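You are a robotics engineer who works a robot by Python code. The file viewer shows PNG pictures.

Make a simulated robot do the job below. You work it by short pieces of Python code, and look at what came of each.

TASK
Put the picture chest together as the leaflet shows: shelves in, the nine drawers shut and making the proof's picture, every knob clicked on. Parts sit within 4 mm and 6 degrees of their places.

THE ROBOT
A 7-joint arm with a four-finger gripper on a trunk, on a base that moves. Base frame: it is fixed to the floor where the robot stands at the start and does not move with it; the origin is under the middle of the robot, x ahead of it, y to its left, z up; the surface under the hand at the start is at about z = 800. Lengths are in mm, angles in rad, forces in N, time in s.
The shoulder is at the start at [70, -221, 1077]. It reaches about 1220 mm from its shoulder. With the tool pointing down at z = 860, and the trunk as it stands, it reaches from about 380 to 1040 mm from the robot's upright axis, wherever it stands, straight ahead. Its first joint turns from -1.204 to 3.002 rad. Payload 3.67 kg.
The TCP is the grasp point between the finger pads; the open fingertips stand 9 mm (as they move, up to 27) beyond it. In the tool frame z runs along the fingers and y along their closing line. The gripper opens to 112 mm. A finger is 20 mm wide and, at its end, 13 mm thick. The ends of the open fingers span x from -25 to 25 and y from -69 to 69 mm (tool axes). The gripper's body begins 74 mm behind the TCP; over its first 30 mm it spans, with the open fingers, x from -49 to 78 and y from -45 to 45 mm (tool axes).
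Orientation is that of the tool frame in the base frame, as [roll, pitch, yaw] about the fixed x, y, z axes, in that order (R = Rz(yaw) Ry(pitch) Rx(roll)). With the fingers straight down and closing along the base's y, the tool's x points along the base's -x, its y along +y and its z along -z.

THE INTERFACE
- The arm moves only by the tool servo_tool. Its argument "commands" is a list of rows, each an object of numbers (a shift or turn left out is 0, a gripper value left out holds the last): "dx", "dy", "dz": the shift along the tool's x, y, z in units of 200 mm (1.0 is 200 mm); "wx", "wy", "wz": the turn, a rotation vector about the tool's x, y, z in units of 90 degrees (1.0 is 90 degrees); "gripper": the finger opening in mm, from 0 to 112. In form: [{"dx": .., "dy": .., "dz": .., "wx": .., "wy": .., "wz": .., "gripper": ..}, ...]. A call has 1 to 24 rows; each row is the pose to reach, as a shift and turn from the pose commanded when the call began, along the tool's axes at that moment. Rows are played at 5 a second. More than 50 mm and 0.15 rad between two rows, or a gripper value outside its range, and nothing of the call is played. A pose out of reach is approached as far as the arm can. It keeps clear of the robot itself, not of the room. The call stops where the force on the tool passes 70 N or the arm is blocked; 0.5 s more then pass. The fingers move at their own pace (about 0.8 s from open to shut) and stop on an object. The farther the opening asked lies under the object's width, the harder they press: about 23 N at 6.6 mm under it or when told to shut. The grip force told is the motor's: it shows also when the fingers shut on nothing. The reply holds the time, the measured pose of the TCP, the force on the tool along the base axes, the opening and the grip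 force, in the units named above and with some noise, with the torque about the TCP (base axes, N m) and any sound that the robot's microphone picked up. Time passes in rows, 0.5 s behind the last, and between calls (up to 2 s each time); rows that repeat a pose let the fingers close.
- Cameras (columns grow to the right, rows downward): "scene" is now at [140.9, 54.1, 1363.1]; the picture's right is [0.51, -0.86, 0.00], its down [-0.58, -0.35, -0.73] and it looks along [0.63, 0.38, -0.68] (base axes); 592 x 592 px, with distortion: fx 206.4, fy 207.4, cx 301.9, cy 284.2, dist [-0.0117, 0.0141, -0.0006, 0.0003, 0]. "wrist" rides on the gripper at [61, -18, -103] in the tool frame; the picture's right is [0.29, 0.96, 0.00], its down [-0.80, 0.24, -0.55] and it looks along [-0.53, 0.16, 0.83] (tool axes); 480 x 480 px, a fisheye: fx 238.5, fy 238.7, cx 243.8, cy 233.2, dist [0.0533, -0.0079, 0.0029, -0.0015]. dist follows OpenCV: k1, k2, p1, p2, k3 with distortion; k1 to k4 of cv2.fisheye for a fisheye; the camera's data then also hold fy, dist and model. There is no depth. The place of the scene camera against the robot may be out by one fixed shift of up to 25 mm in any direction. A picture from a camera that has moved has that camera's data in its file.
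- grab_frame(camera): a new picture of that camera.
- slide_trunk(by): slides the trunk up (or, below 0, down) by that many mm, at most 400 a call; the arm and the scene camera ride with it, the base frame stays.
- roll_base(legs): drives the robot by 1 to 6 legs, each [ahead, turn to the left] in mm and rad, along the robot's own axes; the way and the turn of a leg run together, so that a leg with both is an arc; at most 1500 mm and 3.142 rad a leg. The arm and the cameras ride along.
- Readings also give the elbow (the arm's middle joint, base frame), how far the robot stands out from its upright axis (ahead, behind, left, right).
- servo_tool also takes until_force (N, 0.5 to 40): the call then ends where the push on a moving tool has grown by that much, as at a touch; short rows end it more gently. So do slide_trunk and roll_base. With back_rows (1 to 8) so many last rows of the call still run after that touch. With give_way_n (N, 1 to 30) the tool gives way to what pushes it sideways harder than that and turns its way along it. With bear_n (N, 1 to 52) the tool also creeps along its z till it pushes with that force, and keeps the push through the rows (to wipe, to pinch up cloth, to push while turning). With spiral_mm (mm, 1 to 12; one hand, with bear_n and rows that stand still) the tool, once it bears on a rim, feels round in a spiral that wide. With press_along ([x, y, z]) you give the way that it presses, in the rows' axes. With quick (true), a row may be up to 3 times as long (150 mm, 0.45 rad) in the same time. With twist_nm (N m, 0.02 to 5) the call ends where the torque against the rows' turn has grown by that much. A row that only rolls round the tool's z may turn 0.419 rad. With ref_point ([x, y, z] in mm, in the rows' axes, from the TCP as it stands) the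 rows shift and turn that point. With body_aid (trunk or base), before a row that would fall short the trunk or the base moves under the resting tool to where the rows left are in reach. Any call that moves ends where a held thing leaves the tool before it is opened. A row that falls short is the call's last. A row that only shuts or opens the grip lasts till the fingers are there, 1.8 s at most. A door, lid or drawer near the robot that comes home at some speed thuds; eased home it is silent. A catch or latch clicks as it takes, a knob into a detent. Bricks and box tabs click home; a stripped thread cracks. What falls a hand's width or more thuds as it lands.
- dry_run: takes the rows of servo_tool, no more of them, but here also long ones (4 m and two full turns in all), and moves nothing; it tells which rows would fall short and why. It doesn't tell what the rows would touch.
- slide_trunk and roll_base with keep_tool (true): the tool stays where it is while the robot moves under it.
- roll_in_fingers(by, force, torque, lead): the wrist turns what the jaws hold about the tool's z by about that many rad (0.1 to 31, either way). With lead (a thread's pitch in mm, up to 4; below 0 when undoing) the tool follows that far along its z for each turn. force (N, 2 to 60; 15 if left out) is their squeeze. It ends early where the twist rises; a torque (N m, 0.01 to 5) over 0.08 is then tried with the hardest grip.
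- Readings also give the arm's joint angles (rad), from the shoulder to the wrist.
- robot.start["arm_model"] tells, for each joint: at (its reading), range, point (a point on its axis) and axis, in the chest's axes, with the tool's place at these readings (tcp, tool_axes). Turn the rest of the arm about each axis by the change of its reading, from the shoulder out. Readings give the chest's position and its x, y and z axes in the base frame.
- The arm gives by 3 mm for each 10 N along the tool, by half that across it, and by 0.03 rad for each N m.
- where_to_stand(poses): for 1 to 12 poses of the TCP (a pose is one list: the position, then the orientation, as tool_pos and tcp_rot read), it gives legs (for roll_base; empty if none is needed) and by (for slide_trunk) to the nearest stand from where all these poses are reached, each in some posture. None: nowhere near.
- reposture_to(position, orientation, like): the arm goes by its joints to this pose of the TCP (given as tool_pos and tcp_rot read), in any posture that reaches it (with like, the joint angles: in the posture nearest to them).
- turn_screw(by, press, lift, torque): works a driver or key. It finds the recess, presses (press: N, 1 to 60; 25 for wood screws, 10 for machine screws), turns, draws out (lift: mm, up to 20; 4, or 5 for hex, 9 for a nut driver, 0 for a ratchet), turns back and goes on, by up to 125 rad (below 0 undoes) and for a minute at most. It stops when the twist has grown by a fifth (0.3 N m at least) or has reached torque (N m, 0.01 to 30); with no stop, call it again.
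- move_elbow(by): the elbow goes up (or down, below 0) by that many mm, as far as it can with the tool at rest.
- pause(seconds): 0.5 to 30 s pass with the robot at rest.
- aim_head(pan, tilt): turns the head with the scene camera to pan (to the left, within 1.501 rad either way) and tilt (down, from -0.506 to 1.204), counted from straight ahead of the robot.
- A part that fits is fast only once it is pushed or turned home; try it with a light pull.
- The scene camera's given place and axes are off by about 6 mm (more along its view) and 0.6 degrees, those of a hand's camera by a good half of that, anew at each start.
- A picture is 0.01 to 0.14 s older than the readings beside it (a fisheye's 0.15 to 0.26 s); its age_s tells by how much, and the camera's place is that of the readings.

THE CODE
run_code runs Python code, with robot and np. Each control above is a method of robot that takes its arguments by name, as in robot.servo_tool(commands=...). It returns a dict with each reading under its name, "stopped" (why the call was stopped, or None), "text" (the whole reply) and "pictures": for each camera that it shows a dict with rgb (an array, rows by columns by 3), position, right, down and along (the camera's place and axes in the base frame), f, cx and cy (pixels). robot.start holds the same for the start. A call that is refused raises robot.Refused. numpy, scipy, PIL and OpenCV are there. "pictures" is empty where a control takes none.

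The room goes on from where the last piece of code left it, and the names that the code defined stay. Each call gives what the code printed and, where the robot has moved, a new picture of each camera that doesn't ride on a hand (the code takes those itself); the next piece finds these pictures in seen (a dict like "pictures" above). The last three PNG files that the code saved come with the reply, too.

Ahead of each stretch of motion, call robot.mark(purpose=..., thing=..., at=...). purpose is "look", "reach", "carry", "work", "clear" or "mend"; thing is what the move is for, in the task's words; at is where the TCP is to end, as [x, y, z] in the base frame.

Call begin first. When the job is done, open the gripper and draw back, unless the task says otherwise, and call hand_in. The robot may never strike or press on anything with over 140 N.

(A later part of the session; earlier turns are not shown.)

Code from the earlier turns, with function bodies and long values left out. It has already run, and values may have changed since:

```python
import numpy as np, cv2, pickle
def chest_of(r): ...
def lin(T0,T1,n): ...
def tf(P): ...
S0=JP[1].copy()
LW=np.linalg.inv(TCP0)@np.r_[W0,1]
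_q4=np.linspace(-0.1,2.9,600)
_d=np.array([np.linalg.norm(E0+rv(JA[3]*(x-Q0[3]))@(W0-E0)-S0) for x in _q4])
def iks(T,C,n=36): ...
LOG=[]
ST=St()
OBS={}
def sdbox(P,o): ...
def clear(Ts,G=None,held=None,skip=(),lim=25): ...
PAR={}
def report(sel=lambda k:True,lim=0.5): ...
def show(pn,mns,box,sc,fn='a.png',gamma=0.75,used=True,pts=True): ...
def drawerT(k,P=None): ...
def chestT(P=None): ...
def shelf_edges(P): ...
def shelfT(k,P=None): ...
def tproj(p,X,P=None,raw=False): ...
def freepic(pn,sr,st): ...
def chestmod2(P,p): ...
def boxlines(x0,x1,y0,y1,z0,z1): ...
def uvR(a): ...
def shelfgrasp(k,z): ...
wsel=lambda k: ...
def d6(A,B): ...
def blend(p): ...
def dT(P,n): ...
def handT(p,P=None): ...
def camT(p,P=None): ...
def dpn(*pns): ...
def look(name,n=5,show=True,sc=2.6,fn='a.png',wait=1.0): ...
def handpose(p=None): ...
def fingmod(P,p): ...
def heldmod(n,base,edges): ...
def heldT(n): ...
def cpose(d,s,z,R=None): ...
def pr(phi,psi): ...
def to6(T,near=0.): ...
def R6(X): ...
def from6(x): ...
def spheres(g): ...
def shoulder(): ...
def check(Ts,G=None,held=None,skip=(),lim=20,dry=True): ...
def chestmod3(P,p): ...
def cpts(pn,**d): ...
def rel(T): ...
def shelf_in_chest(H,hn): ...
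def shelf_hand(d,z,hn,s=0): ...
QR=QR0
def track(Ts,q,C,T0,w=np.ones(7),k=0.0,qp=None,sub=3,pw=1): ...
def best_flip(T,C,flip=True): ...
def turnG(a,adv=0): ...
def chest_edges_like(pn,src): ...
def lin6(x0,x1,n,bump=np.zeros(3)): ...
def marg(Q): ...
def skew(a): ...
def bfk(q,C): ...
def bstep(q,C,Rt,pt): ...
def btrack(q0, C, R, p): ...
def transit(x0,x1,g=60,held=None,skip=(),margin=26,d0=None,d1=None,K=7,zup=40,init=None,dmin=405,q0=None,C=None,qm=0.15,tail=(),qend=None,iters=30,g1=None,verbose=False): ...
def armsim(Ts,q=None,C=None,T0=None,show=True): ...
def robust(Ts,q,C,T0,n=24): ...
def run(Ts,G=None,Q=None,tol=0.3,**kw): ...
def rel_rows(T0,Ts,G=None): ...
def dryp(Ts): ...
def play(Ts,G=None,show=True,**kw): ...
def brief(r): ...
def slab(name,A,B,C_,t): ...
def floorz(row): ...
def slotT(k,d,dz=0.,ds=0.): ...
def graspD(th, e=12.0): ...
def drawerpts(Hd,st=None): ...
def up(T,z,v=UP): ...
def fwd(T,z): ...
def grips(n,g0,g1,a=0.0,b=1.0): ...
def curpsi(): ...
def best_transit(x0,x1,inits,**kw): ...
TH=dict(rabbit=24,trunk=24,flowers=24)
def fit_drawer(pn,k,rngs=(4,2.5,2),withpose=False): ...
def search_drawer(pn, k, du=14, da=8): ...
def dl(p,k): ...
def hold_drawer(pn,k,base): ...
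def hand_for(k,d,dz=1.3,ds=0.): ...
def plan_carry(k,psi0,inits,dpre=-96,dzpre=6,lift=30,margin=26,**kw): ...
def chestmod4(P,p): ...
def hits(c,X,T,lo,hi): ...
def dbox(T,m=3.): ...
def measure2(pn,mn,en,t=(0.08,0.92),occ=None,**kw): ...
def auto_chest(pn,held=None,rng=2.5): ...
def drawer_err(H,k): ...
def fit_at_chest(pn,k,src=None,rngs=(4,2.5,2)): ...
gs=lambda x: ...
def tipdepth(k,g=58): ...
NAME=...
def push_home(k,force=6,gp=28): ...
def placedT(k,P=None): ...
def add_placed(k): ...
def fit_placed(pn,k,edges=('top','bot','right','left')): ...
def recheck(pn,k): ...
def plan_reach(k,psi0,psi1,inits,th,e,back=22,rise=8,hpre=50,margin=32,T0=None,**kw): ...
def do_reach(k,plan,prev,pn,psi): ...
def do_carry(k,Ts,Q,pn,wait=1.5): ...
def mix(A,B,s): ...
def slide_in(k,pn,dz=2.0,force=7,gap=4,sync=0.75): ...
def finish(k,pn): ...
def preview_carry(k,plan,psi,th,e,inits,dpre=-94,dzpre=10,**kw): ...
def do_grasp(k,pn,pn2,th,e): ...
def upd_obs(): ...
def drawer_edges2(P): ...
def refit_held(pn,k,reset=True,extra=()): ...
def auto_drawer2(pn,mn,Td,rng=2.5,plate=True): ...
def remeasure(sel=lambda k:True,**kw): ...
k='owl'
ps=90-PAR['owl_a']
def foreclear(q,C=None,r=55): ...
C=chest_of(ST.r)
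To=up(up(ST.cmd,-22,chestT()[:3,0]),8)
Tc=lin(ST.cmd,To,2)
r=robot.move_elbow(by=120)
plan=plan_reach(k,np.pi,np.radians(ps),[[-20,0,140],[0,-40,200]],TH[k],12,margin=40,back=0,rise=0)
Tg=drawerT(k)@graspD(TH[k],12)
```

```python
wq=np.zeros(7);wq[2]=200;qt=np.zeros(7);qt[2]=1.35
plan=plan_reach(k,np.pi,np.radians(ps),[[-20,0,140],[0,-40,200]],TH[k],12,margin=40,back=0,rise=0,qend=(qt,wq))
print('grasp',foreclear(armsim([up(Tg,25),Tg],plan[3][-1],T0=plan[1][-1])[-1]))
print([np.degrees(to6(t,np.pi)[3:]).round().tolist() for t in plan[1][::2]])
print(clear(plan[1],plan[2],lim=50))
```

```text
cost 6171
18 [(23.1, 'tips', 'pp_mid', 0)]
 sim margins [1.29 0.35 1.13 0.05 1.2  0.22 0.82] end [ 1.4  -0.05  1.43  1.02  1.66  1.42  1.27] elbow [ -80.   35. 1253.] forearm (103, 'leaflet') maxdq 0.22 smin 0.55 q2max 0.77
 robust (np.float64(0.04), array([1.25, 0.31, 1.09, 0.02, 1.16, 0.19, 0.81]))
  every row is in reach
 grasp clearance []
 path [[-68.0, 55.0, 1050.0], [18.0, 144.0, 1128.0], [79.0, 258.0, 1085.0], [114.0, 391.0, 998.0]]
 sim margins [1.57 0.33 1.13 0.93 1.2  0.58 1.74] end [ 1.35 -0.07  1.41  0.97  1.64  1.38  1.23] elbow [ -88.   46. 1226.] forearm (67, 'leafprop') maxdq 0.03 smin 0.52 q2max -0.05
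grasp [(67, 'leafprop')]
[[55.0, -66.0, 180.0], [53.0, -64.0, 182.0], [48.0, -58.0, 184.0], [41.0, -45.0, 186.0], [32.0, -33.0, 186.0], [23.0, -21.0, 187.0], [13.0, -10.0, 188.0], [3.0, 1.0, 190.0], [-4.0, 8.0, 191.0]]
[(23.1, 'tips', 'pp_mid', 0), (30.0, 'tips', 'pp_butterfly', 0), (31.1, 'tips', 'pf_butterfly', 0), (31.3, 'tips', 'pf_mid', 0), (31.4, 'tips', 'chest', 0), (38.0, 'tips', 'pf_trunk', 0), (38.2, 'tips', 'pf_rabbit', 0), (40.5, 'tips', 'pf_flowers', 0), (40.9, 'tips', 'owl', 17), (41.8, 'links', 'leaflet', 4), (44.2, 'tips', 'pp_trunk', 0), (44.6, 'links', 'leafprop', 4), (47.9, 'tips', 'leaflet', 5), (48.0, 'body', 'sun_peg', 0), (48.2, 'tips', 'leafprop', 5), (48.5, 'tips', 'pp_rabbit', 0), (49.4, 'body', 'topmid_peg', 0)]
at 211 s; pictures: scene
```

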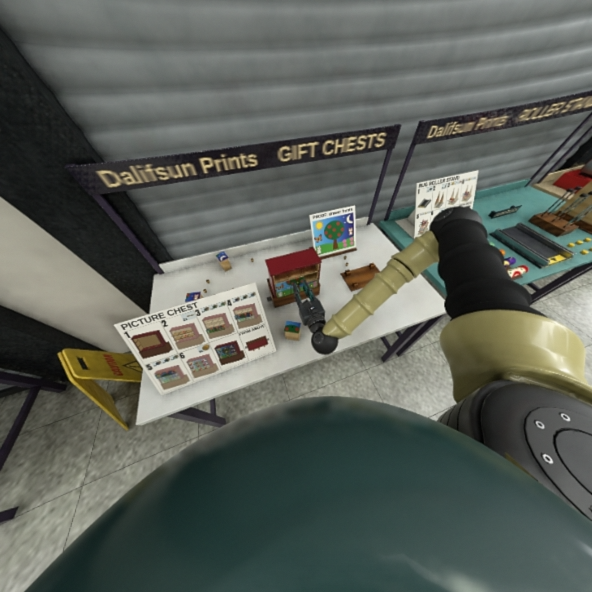

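```python
def go_hover(k,plan,pn,psi):
    Tc,Ts,G,Q=plan
    robot.mark(purpose='reach',thing=NAME[k],at=Ts[-1][:3,3].tolist())
    if not run(Ts,G,Q):return False
    ST.psi=psi;p=look(pn,wait=1.0,show=False)
    search_drawer(pn,k,du=6,da=4);recheck(pn,k);report(lambda x:x[0]==pn,0.6)
    show(pn,[k],(0,0,480,400),2.8,'a.png',pts=False);return True
go_hover(k,plan,'o1',np.radians(ps))
```

```text
t 215.1 uvz [128.   447.22 937.9 ] F [0.14 0.01 0.4 ] M [ 0.04 -0.02 -0.01] g 84.3 0.0 q [1.419, -0.052, 1.421, 1.025, 1.681, 1.424, 1.264]
o1 hand [128.37 446.46 937.9 ] hand-cmd [ 1.59  0.84 -0.71 -3.95 -2.32  3.28] F [-0.2, -0.6, -0.6] g 84.3
search owl (np.float64(1.5), np.float64(-1.5), np.float64(0.0))
owl_u=126.92(0.11) owl_v=445.02(0.07) owl_a=-100.62(0.30) | rms 0.07
  shift [0.54 0.54 0.45]
    ('o1', 'owl', 'eTR') 10 mean -0.47 sd 0.40
at 216 s; pictures: scene, a.png
```

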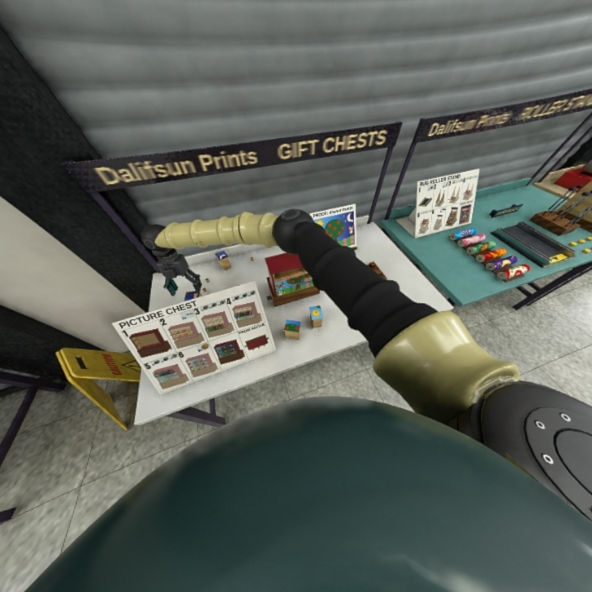

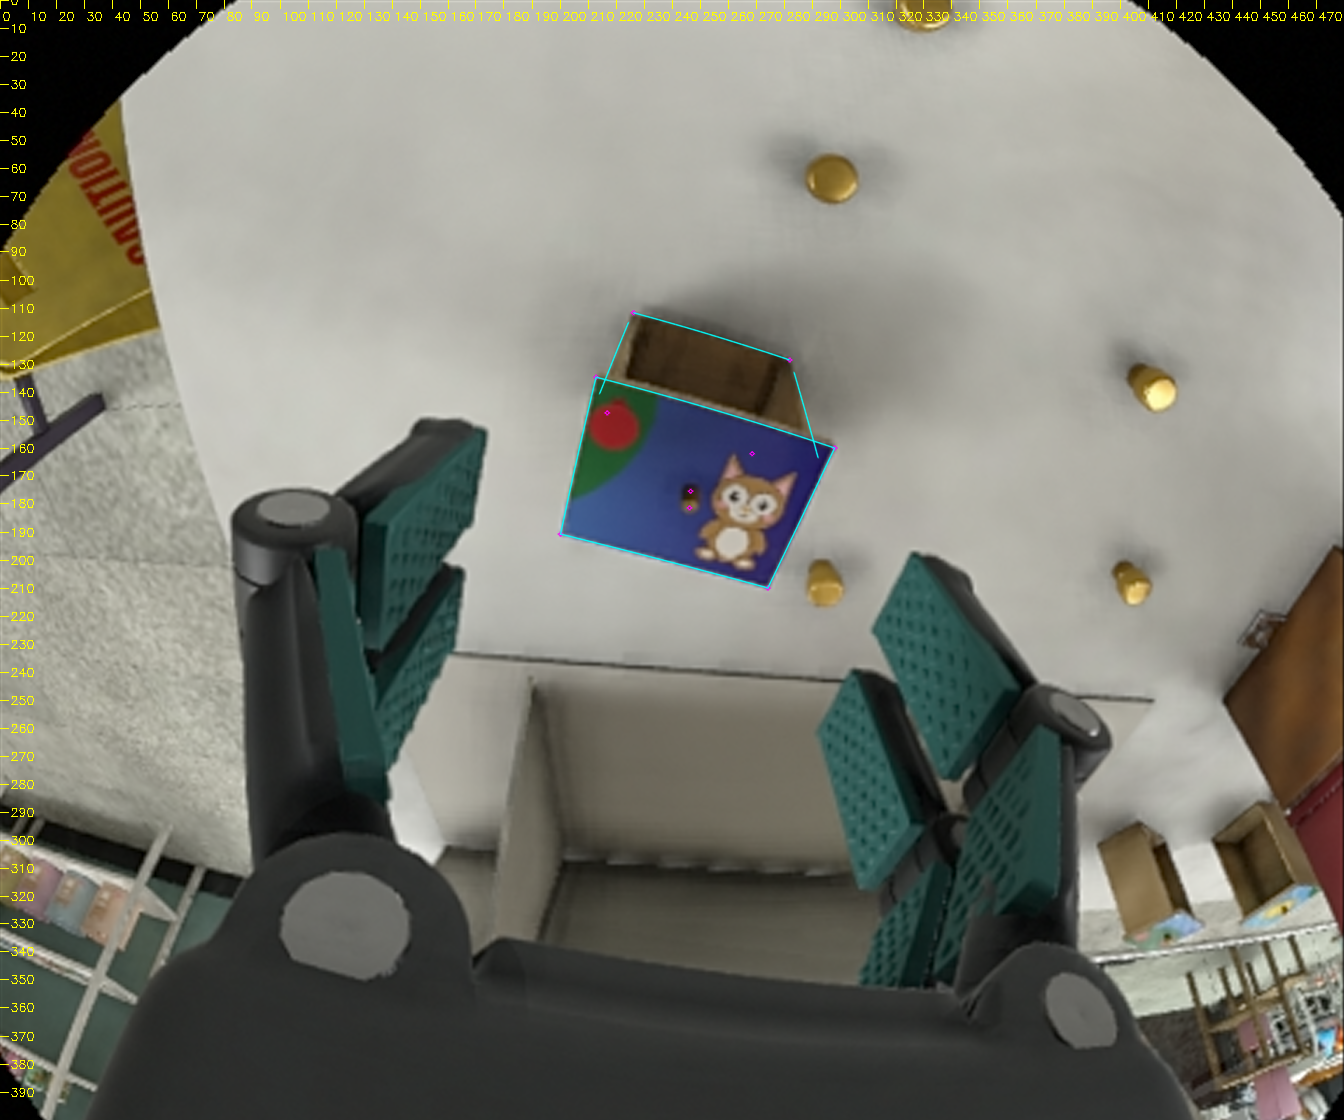

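```python
print(NAME);NAME['owl']='middle-right drawer (cat)'
ok=do_grasp(k,'o1','o2',TH[k],12);print(ok)
if ok:
    refit_held('o2',k);show('o2',['h_'+k],(130,60,380,320),3.5,'a.png',pts=False)
    wq=np.zeros(7);wq[2]=120;qt=np.zeros(7);qt[2]=0.75
    Ts,Q=plan_carry(k,ST.psi,[[-20,0,150],[0,-40,200]],dpre=-100,dzpre=2,margin=36,qend=(qt,wq))
```

```text
{'rabbit': 'rabbit drawer (bottom left)', 'trunk': 'trunk drawer (bottom middle)', 'flowers': 'flower drawer (bottom right)', 'butterfly': 'butterfly drawer (middle left)', 'mid': 'tree drawer (centre)', 'owl': 'owl drawer (middle right)', 'sun': 'sun drawer (top left)', 'topmid': 'treetop drawer (top middle)', 'moon': 'moon drawer (top right)'}
t 217.9 uvz [128.24 444.68 889.4 ] F [-0.4  -0.32  0.5 ] M [ 0.02 -0.01  0.01] g 58.6 22.2 q [1.37, -0.068, 1.393, 0.976, 1.662, 1.384, 1.223]
o2 hand [128.12 444.09 889.65] hand-cmd [-0.7  -0.58  1.03 -3.91  0.5   4.27] F [-0.1, -0.5, 0.5] g 58.6
h_owlrx=1.55(1.94) h_owlry=9.68(5.32) h_owlrz=-3.76(4.94) h_owltx=-0.02(0.19) h_owlty=-0.37(0.15) h_owltz=-1.05(0.22) | rms 0.11
True
h_owlrx=1.72(1.93) h_owlry=9.09(5.31) h_owlrz=-4.05(4.93) h_owltx=-0.04(0.19) h_owlty=-0.37(0.15) h_owltz=-1.04(0.22) | rms 0.11
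 cost 9438
23 [(21.8, 'held', 'pf_mid', 19)]
 sim margins [1.29 0.33 1.16 0.05 1.2  0.15 0.82] end [ 1.46  0.96  0.64  2.41 -0.66  1.64  2.14] elbow [-275. -440. 1274.] forearm (69, 'leafprop') maxdq 0.21 smin 0.52 q2max 0.96
 robust (np.float64(0.04), array([1.26, 0.3 , 1.15, 0.  , 1.19, 0.08, 0.8 ]))
  every row is in reach
 path [[123.0, 424.0, 950.0], [90.0, 319.0, 1042.0], [49.0, 214.0, 1106.0], [-25.0, 118.0, 1120.0], [-125.0, 20.0, 1048.0], [-112.0, -49.0, 960.0]]
at 218 s; pictures: scene, a.png
```

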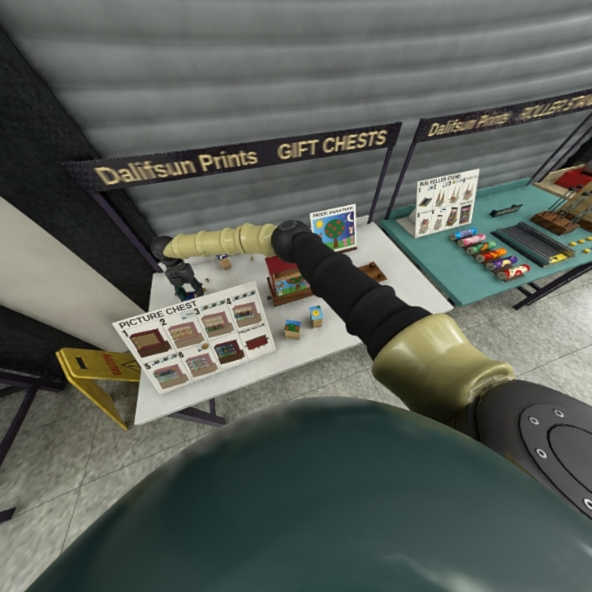

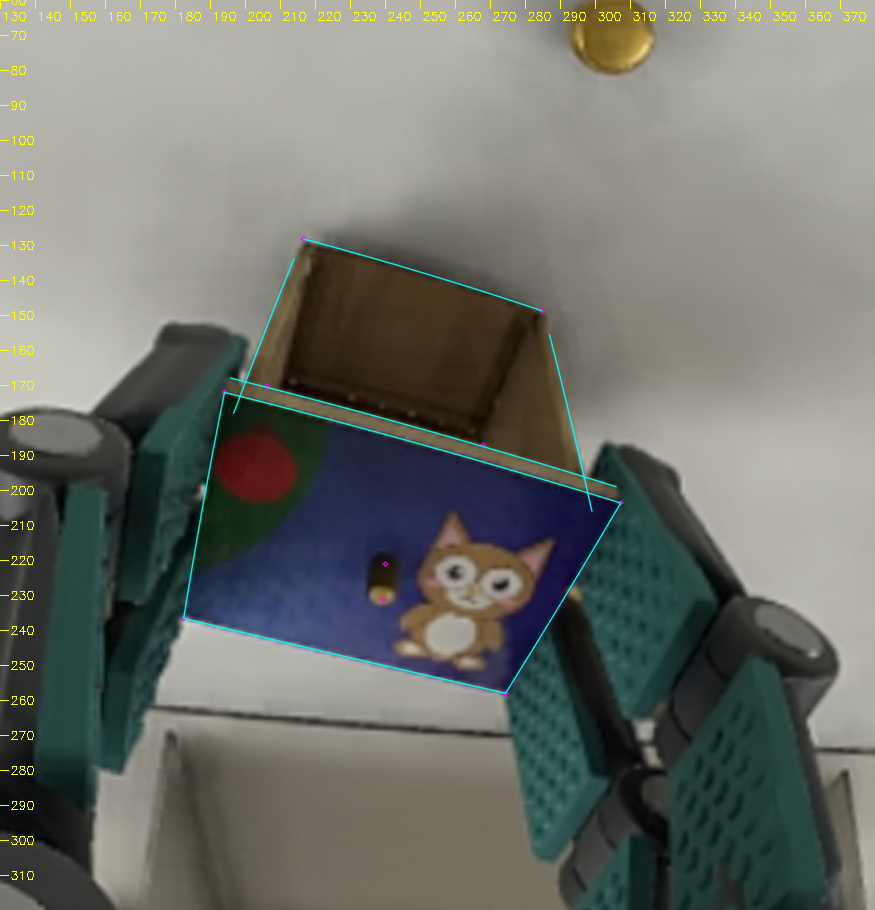

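```python
do_carry(k,Ts,Q,'o3')
```

```text
t 223.0 uvz [-112.    -49.71  960.9 ] F [0.69 0.21 0.  ] M [-0.01  0.01  0.01] g 58.6 22.0 q [1.344, 1.031, 0.789, 2.416, -0.688, 1.581, 2.054]
o3 hand [-113.54  -48.62  959.82] hand-cmd [-1.96  0.37 -0.53 -0.62  1.31 -0.2 ] F [1.0, 0.3, -0.1] g 58.6
o3rx=-0.40(1.04) o3ry=-0.65(0.98) o3rz=-0.33(0.81) o3tx=0.16(0.15) o3ty=0.04(0.16) o3tz=0.32(0.17) h_owlrx=1.76(1.37) h_owlry=7.30(4.32) h_owlrz=-2.45(3.82) h_owltx=-0.04(0.16) h_owlty=-0.21(0.11) h_owltz=-0.79(0.16) | rms 0.15
    ('o3', 'p_butterfly', 'top') 33 mean -0.64 sd 0.58
    ('o3', 'p_butterfly', 'right') 26 mean -0.17 sd 0.75
    ('o3', 'p_mid', 'top') 39 mean 1.02 sd 0.08
    ('o3', 'chest', 'topF') 40 mean 0.66 sd 0.25
   bBL [-24.02   0.11   1.48]   bBR [-24.15   0.11   1.63]  front [-101.87    0.35    1.7 ] rot [-2.6   1.92 -2.32]
  fitted hand - cmd [-1.62  0.33 -0.43 -1.01  1.96 -0.54]
at 224 s; pictures: scene, a.png
```

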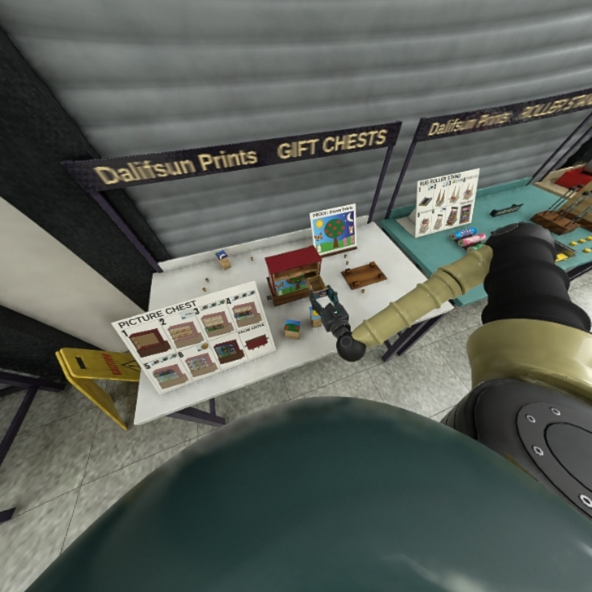

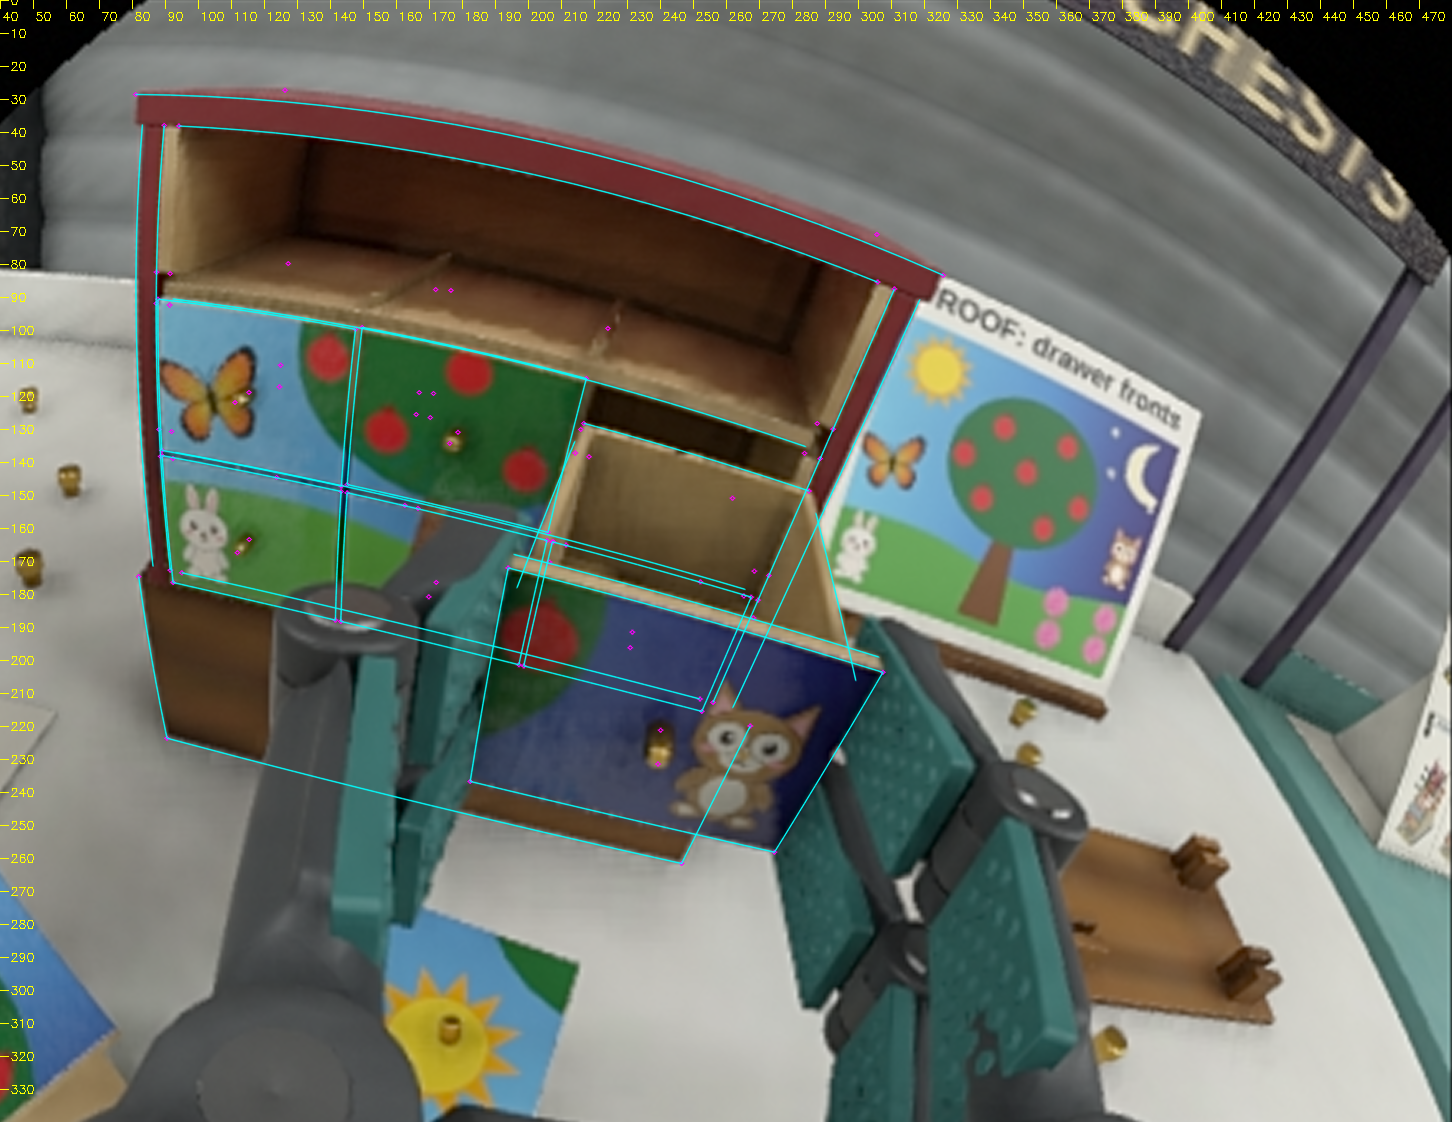

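```python
if slide_in(k,'o3',dz=1.8): finish(k,'o4')
```

```text
t 228.0 uvz [-35.16 -48.78 961.1 ] F [-0.35  0.68 -0.4 ] M [-0.02  0.01  0.04] g 58.6 21.9 q [1.412, 0.998, 0.845, 2.304, -0.576, 1.464, 2.084]
   bBL [53.2  -0.44  2.88]   bBR [53.32 -0.44  3.01]  front [-24.52  -0.55   3.08] rot [-2.52  1.72  2.09]
[(4.0, 'tips', 'pf_mid', 4), (5.7, 'tips', 'pf_flowers', 4), (6.8, 'tips', 'pf_trunk', 4), (9.5, 'tips', 'pp_mid', 0)]
t 231.8 uvz [-34.79 -49.6  954.  ] F [-2.05 -0.13  0.  ] M [-0.05 -0.04 -0.06] g 27.7 0.0 q [1.403, 0.993, 0.84, 2.292, -0.585, 1.464, 2.096]
    stopped in row 7 : the force on the tool changed by as much as was asked; the commanded pose now lies on the row's line, as far along as the tool got
  leading tip at [ -5.01 -61.37 973.78]
o4 hand [-35.29 -49.85 953.89] hand-cmd [ 0.  0.  0. -0. -0. -0.] F [-1.5, -1.4, 0.0] g 27.7
o4rx=0.29(1.06) o4ry=-0.79(0.86) o4rz=-0.55(0.77) o4tx=-0.45(0.09) o4ty=-0.53(0.12) o4tz=-0.08(0.13) owl_pd=-5.71(0.39) owl_ps=-1.03(0.17) owl_pz=-0.01(0.25) | rms 0.12
at 232 s; pictures: scene, a.png
```

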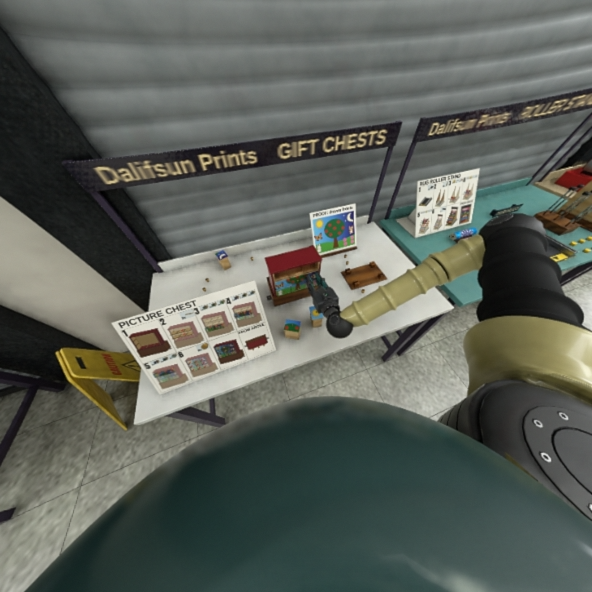

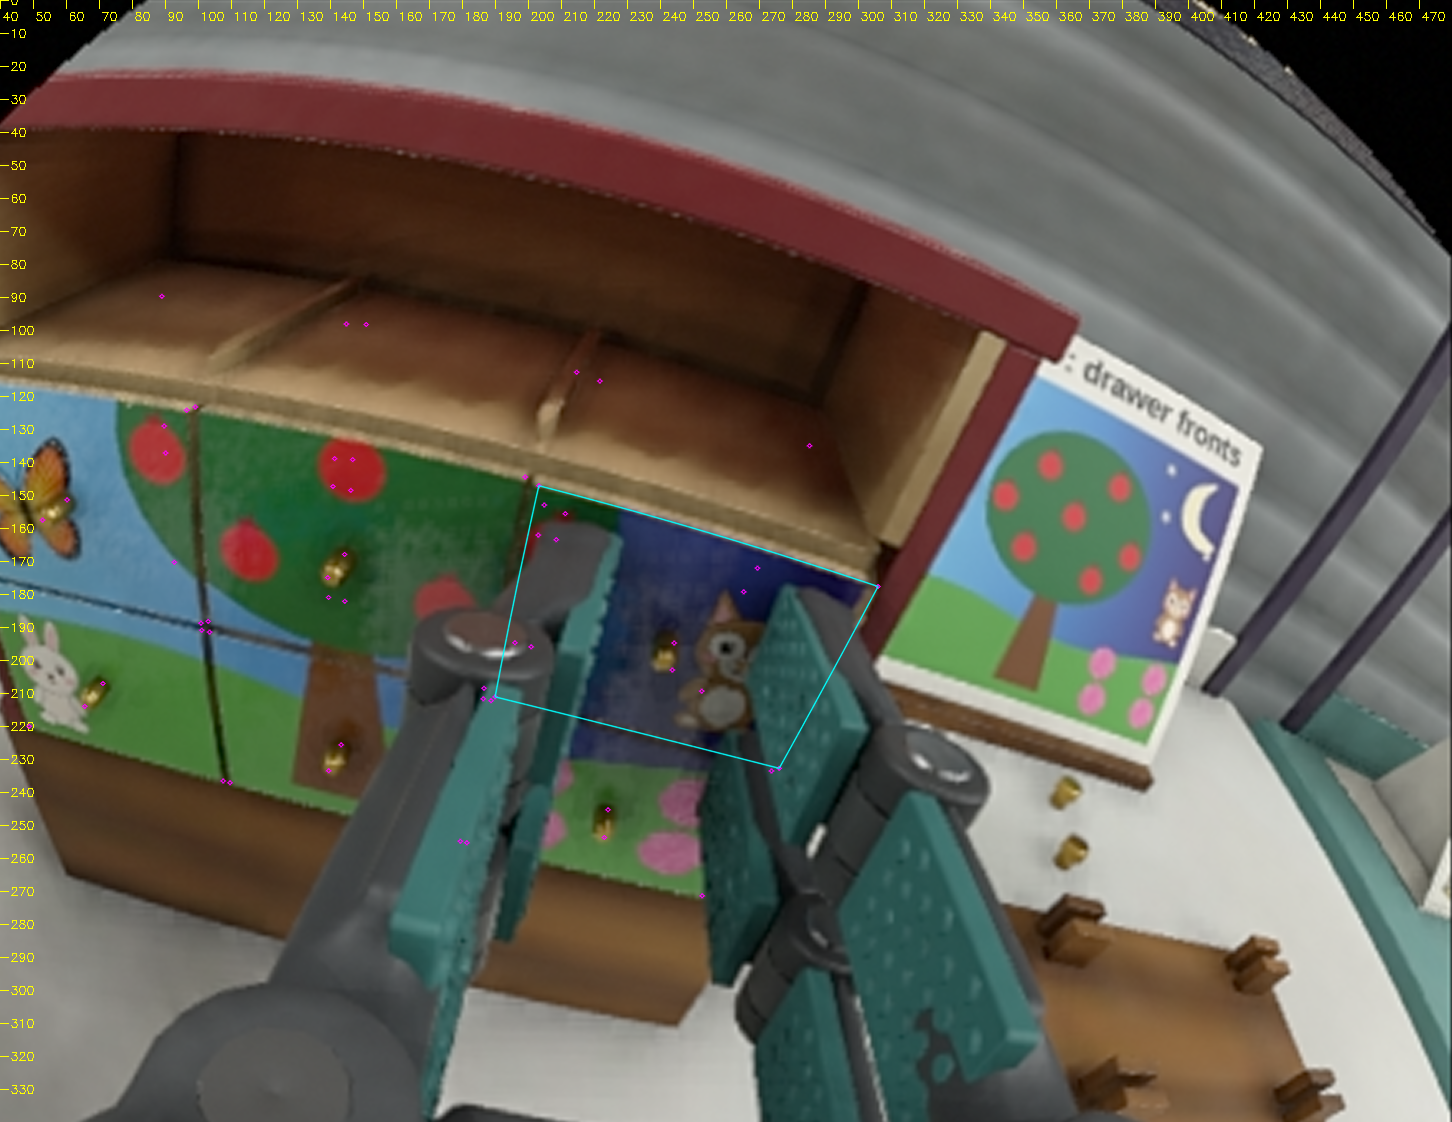

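```python
PAR.update(owl_pd=-4.5,owl_ps=0.0,owl_pz=0.2)
k='sun';TH[k]=0;ps=90-PAR['sun_a']
plan=plan_reach(k,np.pi,np.radians(ps),[[0,0,0],[0,0,40]],TH[k],12,margin=32)
preview_carry(k,plan,np.radians(ps),TH[k],12,[[0,0,0],[-20,0,30]],dpre=-100,dzpre=2)
```

```text
cost 2776
17 [(22.3, 'tips', 'sun_peg', 8), (23.0, 'tips', 'pp_owl', 0)]
 sim margins [0.87 1.08 1.74 0.05 1.43 0.51 0.92] end [ 2.09  0.68  0.48  2.25  1.43  0.75 -0.02] elbow [-211. -341. 1514.] forearm (142, 'sun') maxdq 0.20 smin 0.42 q2max 1.02
 robust (np.float64(0.03), array([0.82, 1.04, 1.72, 0.02, 1.38, 0.49, 0.91]))
  every row is in reach
 grasp clearance []
 path [[-77.0, -49.0, 962.0], [-93.0, -44.0, 958.0], [-106.0, -35.0, 954.0], [-122.0, -27.0, 946.0]]
 cost 8033
 carry 19
 sim margins [0.91 0.96 1.71 0.05 1.47 0.01 0.91] end [ 1.42  0.63  0.73  2.41 -0.62  1.99  2.08] elbow [-161. -313. 1243.] forearm (140, 'chest') maxdq 0.24 smin 0.41 q2max 0.80
at 232 s; pictures: scene
```

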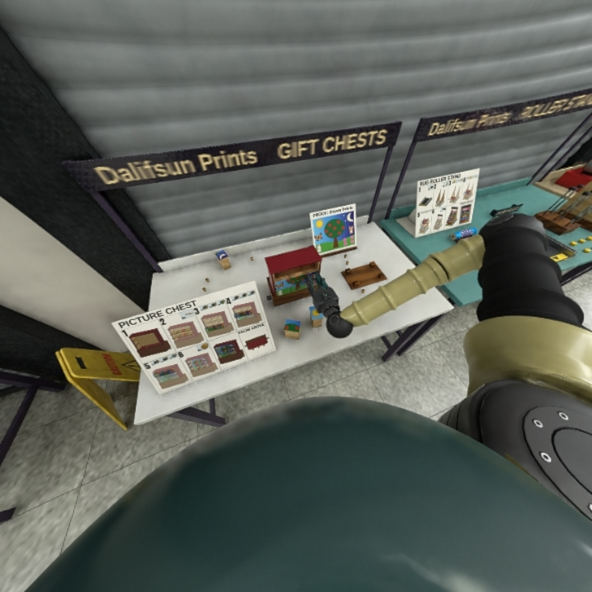

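```python
C=chest_of(ST.r)
def Hfor(k,th,d,dz=2,e=12): return slotT(k,d,dz)@graspD(th,e)
for dzt in(0,45):
  C2=C.copy();C2[2,3]+=dzt
  for th in(0,5,10):
    T=Hfor('sun',th,-97);print('trunk',dzt,'th',th,'dist %.0f'%np.linalg.norm((T@LW)[:3]-(C2@np.r_[S0,1])[:3]),[(round(q[2],2),round(q[5],2),round(q[3],2),int(E[2])) for q,m,E in sorted(iks(T,C2,36),key=lambda x:x[2][2]) if m.min()>0.0 and q[5]>0 and q[1]<1.4 and 0.4<q[2]<1.5])
```

```text
trunk 0 th 0 dist 431 [(np.float64(1.3), np.float64(1.67), np.float64(2.4), 1105), (np.float64(1.06), np.float64(1.79), np.float64(2.4), 1156), (np.float64(0.86), np.float64(1.91), np.float64(2.4), 1206), (np.float64(0.7), np.float64(2.01), np.float64(2.4), 1254)]
trunk 0 th 5 dist 416 [(np.float64(1.33), np.float64(1.66), np.float64(2.43), 1109), (np.float64(1.09), np.float64(1.76), np.float64(2.43), 1162), (np.float64(0.89), np.float64(1.86), np.float64(2.43), 1214), (np.float64(0.72), np.float64(1.95), np.float64(2.43), 1265)]
trunk 0 th 10 dist 404 [(np.float64(1.38), np.float64(1.64), np.float64(2.46), 1111), (np.float64(1.13), np.float64(1.73), np.float64(2.46), 1166), (np.float64(0.92), np.float64(1.82), np.float64(2.46), 1221), (np.float64(0.75), np.float64(1.89), np.float64(2.46), 1274), (np.float64(0.61), np.float64(1.95), np.float64(2.46), 1324), (np.float64(0.5), np.float64(1.99), np.float64(2.46), 1368)]
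trunk 45 th 0 dist 467 [(np.float64(1.25), np.float64(1.67), np.float64(2.32), 1139), (np.float64(1.02), np.float64(1.79), np.float64(2.32), 1184), (np.float64(0.83), np.float64(1.91), np.float64(2.32), 1229)]
trunk 45 th 5 dist 451 [(np.float64(1.27), np.float64(1.65), np.float64(2.36), 1144), (np.float64(1.04), np.float64(1.76), np.float64(2.36), 1192), (np.float64(0.84), np.float64(1.87), np.float64(2.36), 1239), (np.float64(0.68), np.float64(1.96), np.float64(2.36), 1285)]
trunk 45 th 10 dist 437 [(np.float64(1.31), np.float64(1.63), np.float64(2.39), 1148), (np.float64(1.07), np.float64(1.73), np.float64(2.39), 1199), (np.float64(0.87), np.float64(1.82), np.float64(2.39), 1248), (np.float64(0.7), np.float64(1.9), np.float64(2.39), 1296), (np.float64(0.57), np.float64(1.96), np.float64(2.39), 1340)]
at 232 s; pictures: none, as the robot has not moved
```

```python
TH[k]=8
plan=plan_reach(k,np.pi,np.radians(ps),[[0,0,0],[0,0,40]],TH[k],12,margin=32)
wq=np.zeros(7);wq[2]=100;qt=np.zeros(7);qt[2]=0.95
preview_carry(k,plan,np.radians(ps),TH[k],12,[[0,0,0],[-20,0,30]],dpre=-97,dzpre=2,qend=(qt,wq))
```

```text
cost 2767
18 [(20.3, 'tips', 'sun_peg', 9), (22.7, 'tips', 'pp_owl', 0)]
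 sim margins [0.93 1.07 1.74 0.05 1.43 0.51 0.92] end [2.02 0.67 0.58 2.24 1.43 0.95 0.02] elbow [-195. -333. 1492.] forearm (142, 'sun') maxdq 0.17 smin 0.53 q2max 1.02
 robust (np.float64(0.02), array([0.89, 1.04, 1.72, 0.03, 1.39, 0.49, 0.91]))
  every row is in reach
 grasp clearance []
 path [[-77.0, -49.0, 961.0], [-93.0, -44.0, 956.0], [-106.0, -35.0, 952.0], [-119.0, -27.0, 948.0]]
 cost 5846
 carry 19
 sim margins [0.97 0.95 1.73 0.05 1.47 0.07 0.85] end [ 1.51  0.61  0.71  2.45 -0.42  1.93  2.15] elbow [-150. -306. 1281.] forearm (133, 'chest') maxdq 0.19 smin 0.52 q2max 0.72
at 232 s; pictures: scene
```

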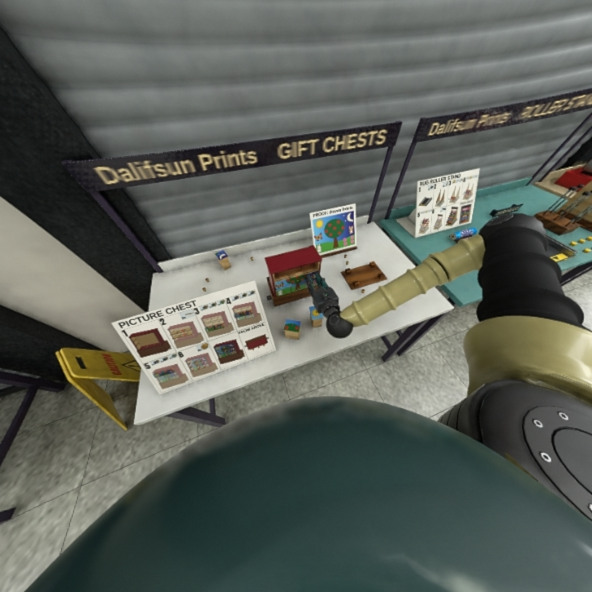

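```python
do_reach(k,plan,NAME['owl'],'s_1',np.radians(ps))
```

```text
t 236.8 uvz [-124.2   -24.11  938.7 ] F [-0.04  0.42  0.7 ] M [0.03 0.02 0.01] g 83.6 0.1 q [2.03, 0.654, 0.567, 2.239, 1.429, 0.939, 0.033]
s_1 hand [-123.99  -24.18  938.86] hand-cmd [ 0.67 -0.11  0.12 -0.53 -3.34 -2.83] F [-0.5, 0.8, 0.0] g 83.6
search sun (np.float64(0.0), np.float64(0.0), np.float64(0.0))
sun_u=-124.66(0.08) sun_v=-25.54(0.11) sun_a=-7.91(0.32) | rms 0.17
  shift [0.21 0.07 0.  ]
    ('s_1', 'sun', 'top_b') 32 mean 0.34 sd 0.67
    ('s_1', 'sun', 'top') 37 mean -0.74 sd 0.78
at 238 s; pictures: scene, a.png
```

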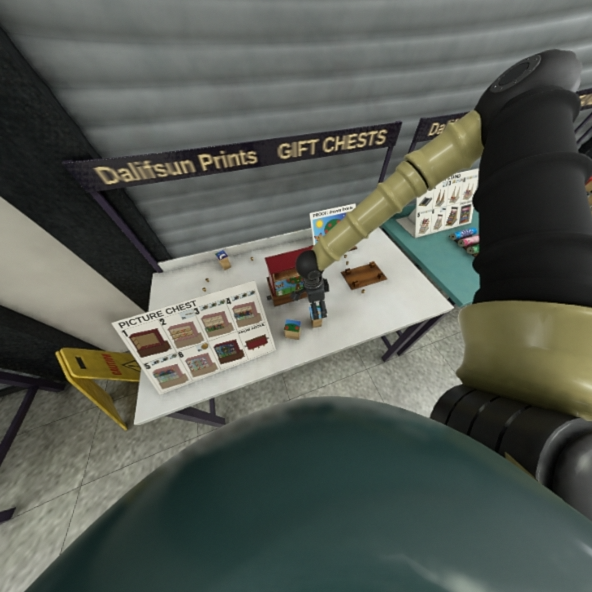

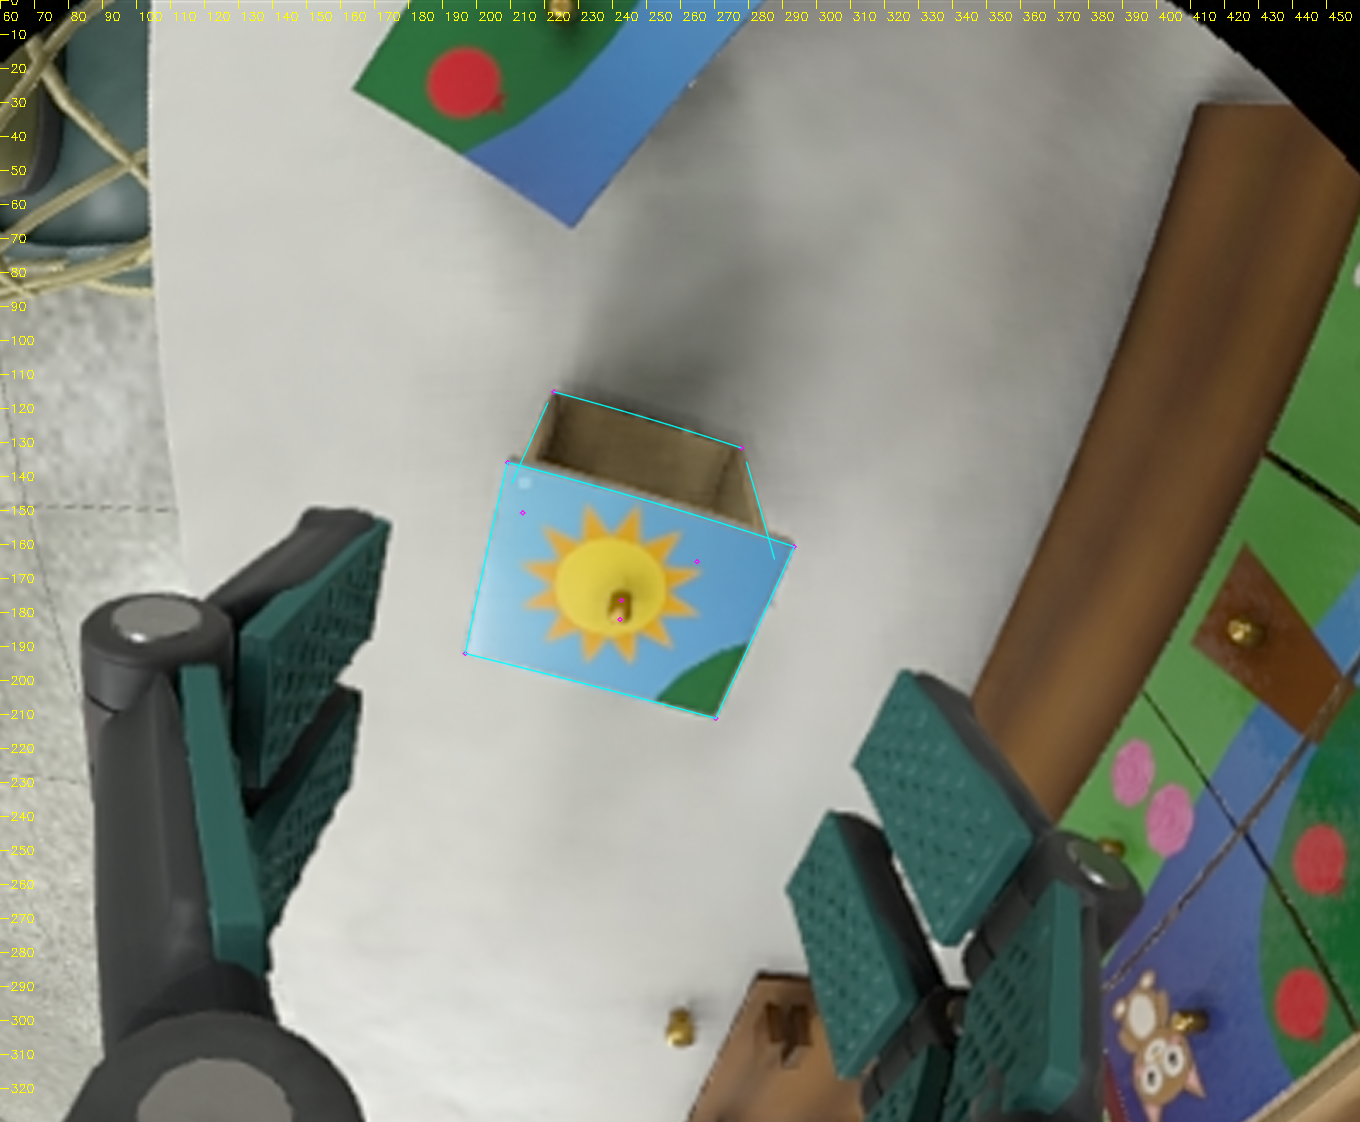

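```python
ok=do_grasp(k,'s_1','s_2',TH[k],12);print(ok)
if ok:
    refit_held('s_2',k);show('s_2',['h_'+k],(130,60,380,320),3.5,'a.png',pts=False)
    Ts,Q=plan_carry(k,ST.psi,[[0,0,0],[-20,0,30]],dpre=-97,dzpre=2,margin=30,qend=(qt,wq))
```

```text
t 239.6 uvz [-124.15  -21.69  887.9 ] F [-0.11 -0.3   0.8 ] M [ 0.01  0.01 -0.02] g 59.0 23.1 q [1.93, 0.628, 0.564, 2.19, 1.347, 0.909, 0.072]
s_2 hand [-124.17  -21.83  888.07] hand-cmd [ 0.27  2.17 -0.67 -1.68  0.11  5.36] F [0.1, -0.3, 0.8] g 59.0
h_sunrx=-0.70(2.09) h_sunry=1.61(6.74) h_sunrz=12.91(5.44) h_suntx=-0.16(0.27) h_sunty=-0.61(0.15) h_suntz=-0.34(0.24) | rms 0.13
    ('s_2', 'h_sun', 'top_b') 39 mean 0.16 sd 0.84
True
h_sunrx=0.34(2.08) h_sunry=2.13(6.73) h_sunrz=11.76(5.43) h_suntx=-0.16(0.27) h_sunty=-0.60(0.15) h_suntz=-0.33(0.24) | rms 0.13
    ('s_2', 'h_sun', 'top_b') 39 mean 0.15 sd 0.82
 cost 5170
20 [(15.7, 'held', 'pp_butterfly', 16), (20.0, 'held', 'pf_butterfly', 16), (20.3, 'held', 'pf_mid', 16), (20.7, 'held', 'chest', 16)]
 sim margins [0.97 0.97 1.73 0.05 1.5  0.09 0.87] end [ 1.49  0.63  0.73  2.45 -0.44  1.92  2.14] elbow [-157. -315. 1273.] forearm (111, 'chest') maxdq 0.19 smin 0.51 q2max 0.72
 robust (np.float64(0.03), array([0.95, 0.93, 1.72, 0.01, 1.46, 0.04, 0.84]))
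  every row is in reach
 path [[-125.0, -23.0, 926.0], [-127.0, 7.0, 948.0], [-125.0, 62.0, 964.0], [-132.0, 78.0, 952.0], [-114.0, 72.0, 999.0]]
at 240 s; pictures: scene, a.png
```

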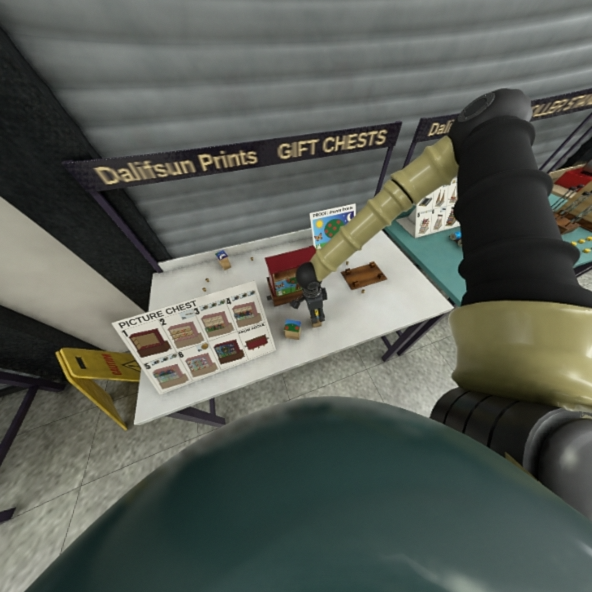

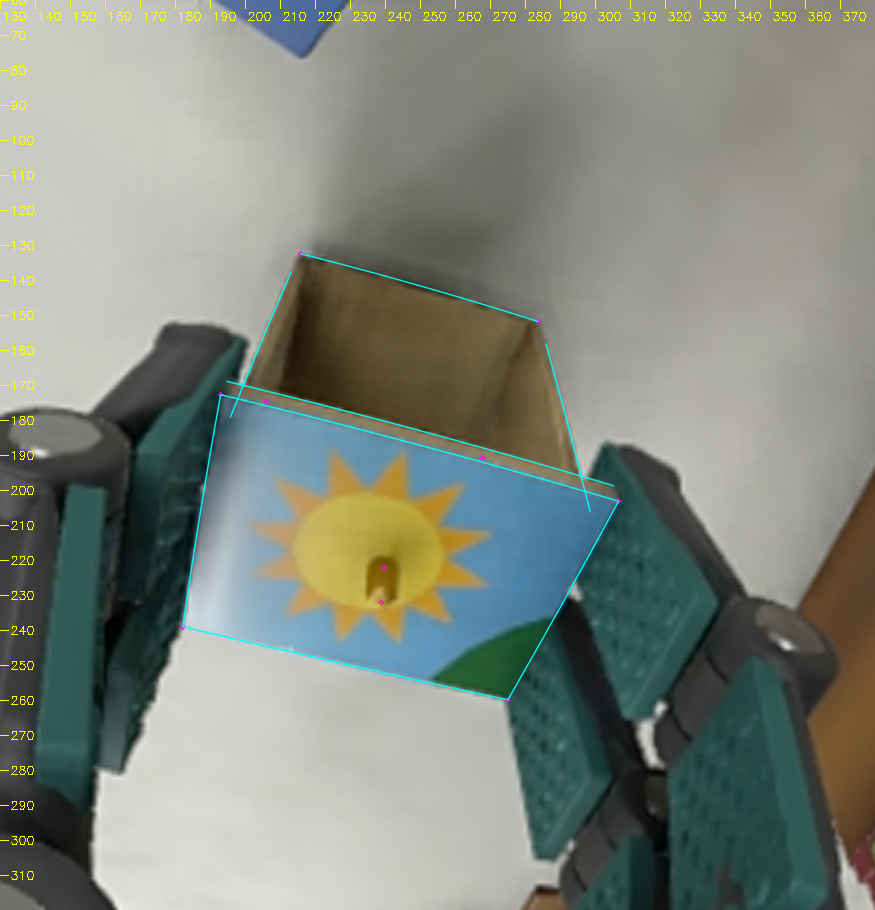

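```python
do_carry(k,Ts,Q,'s_3')
```

```text
t 244.0 uvz [-108.54   70.82 1007.3 ] F [-0.36  0.82 -0.7 ] M [-0.06  0.01  0.01] g 59.0 22.9 q [1.487, 0.639, 0.737, 2.456, -0.442, 1.915, 2.129]
s_3 hand [-109.32   70.54 1006.83] hand-cmd [-0.37  0.05 -0.4  -2.33  2.9   4.16] F [0.5, 0.5, -0.7] g 59.0
s_3rx=0.41(1.12) s_3ry=-1.51(1.08) s_3rz=-1.21(1.05) s_3tx=-0.92(0.18) s_3ty=0.05(0.38) s_3tz=-0.61(0.38) h_sunrx=1.79(1.41) h_sunry=0.47(5.11) h_sunrz=10.51(4.05) h_suntx=-0.23(0.20) h_sunty=-0.59(0.11) h_suntz=-0.16(0.18) | rms 0.16
   bBL [-20.6    0.33   0.44]   bBR [-20.43   0.33   0.56]  front [-98.28   0.14   0.73] rot [-2.21  2.97  3.08]
  fitted hand - cmd [-1.1   0.   -1.23 -3.48  4.39  4.75]
at 245 s; pictures: scene, a.png
```

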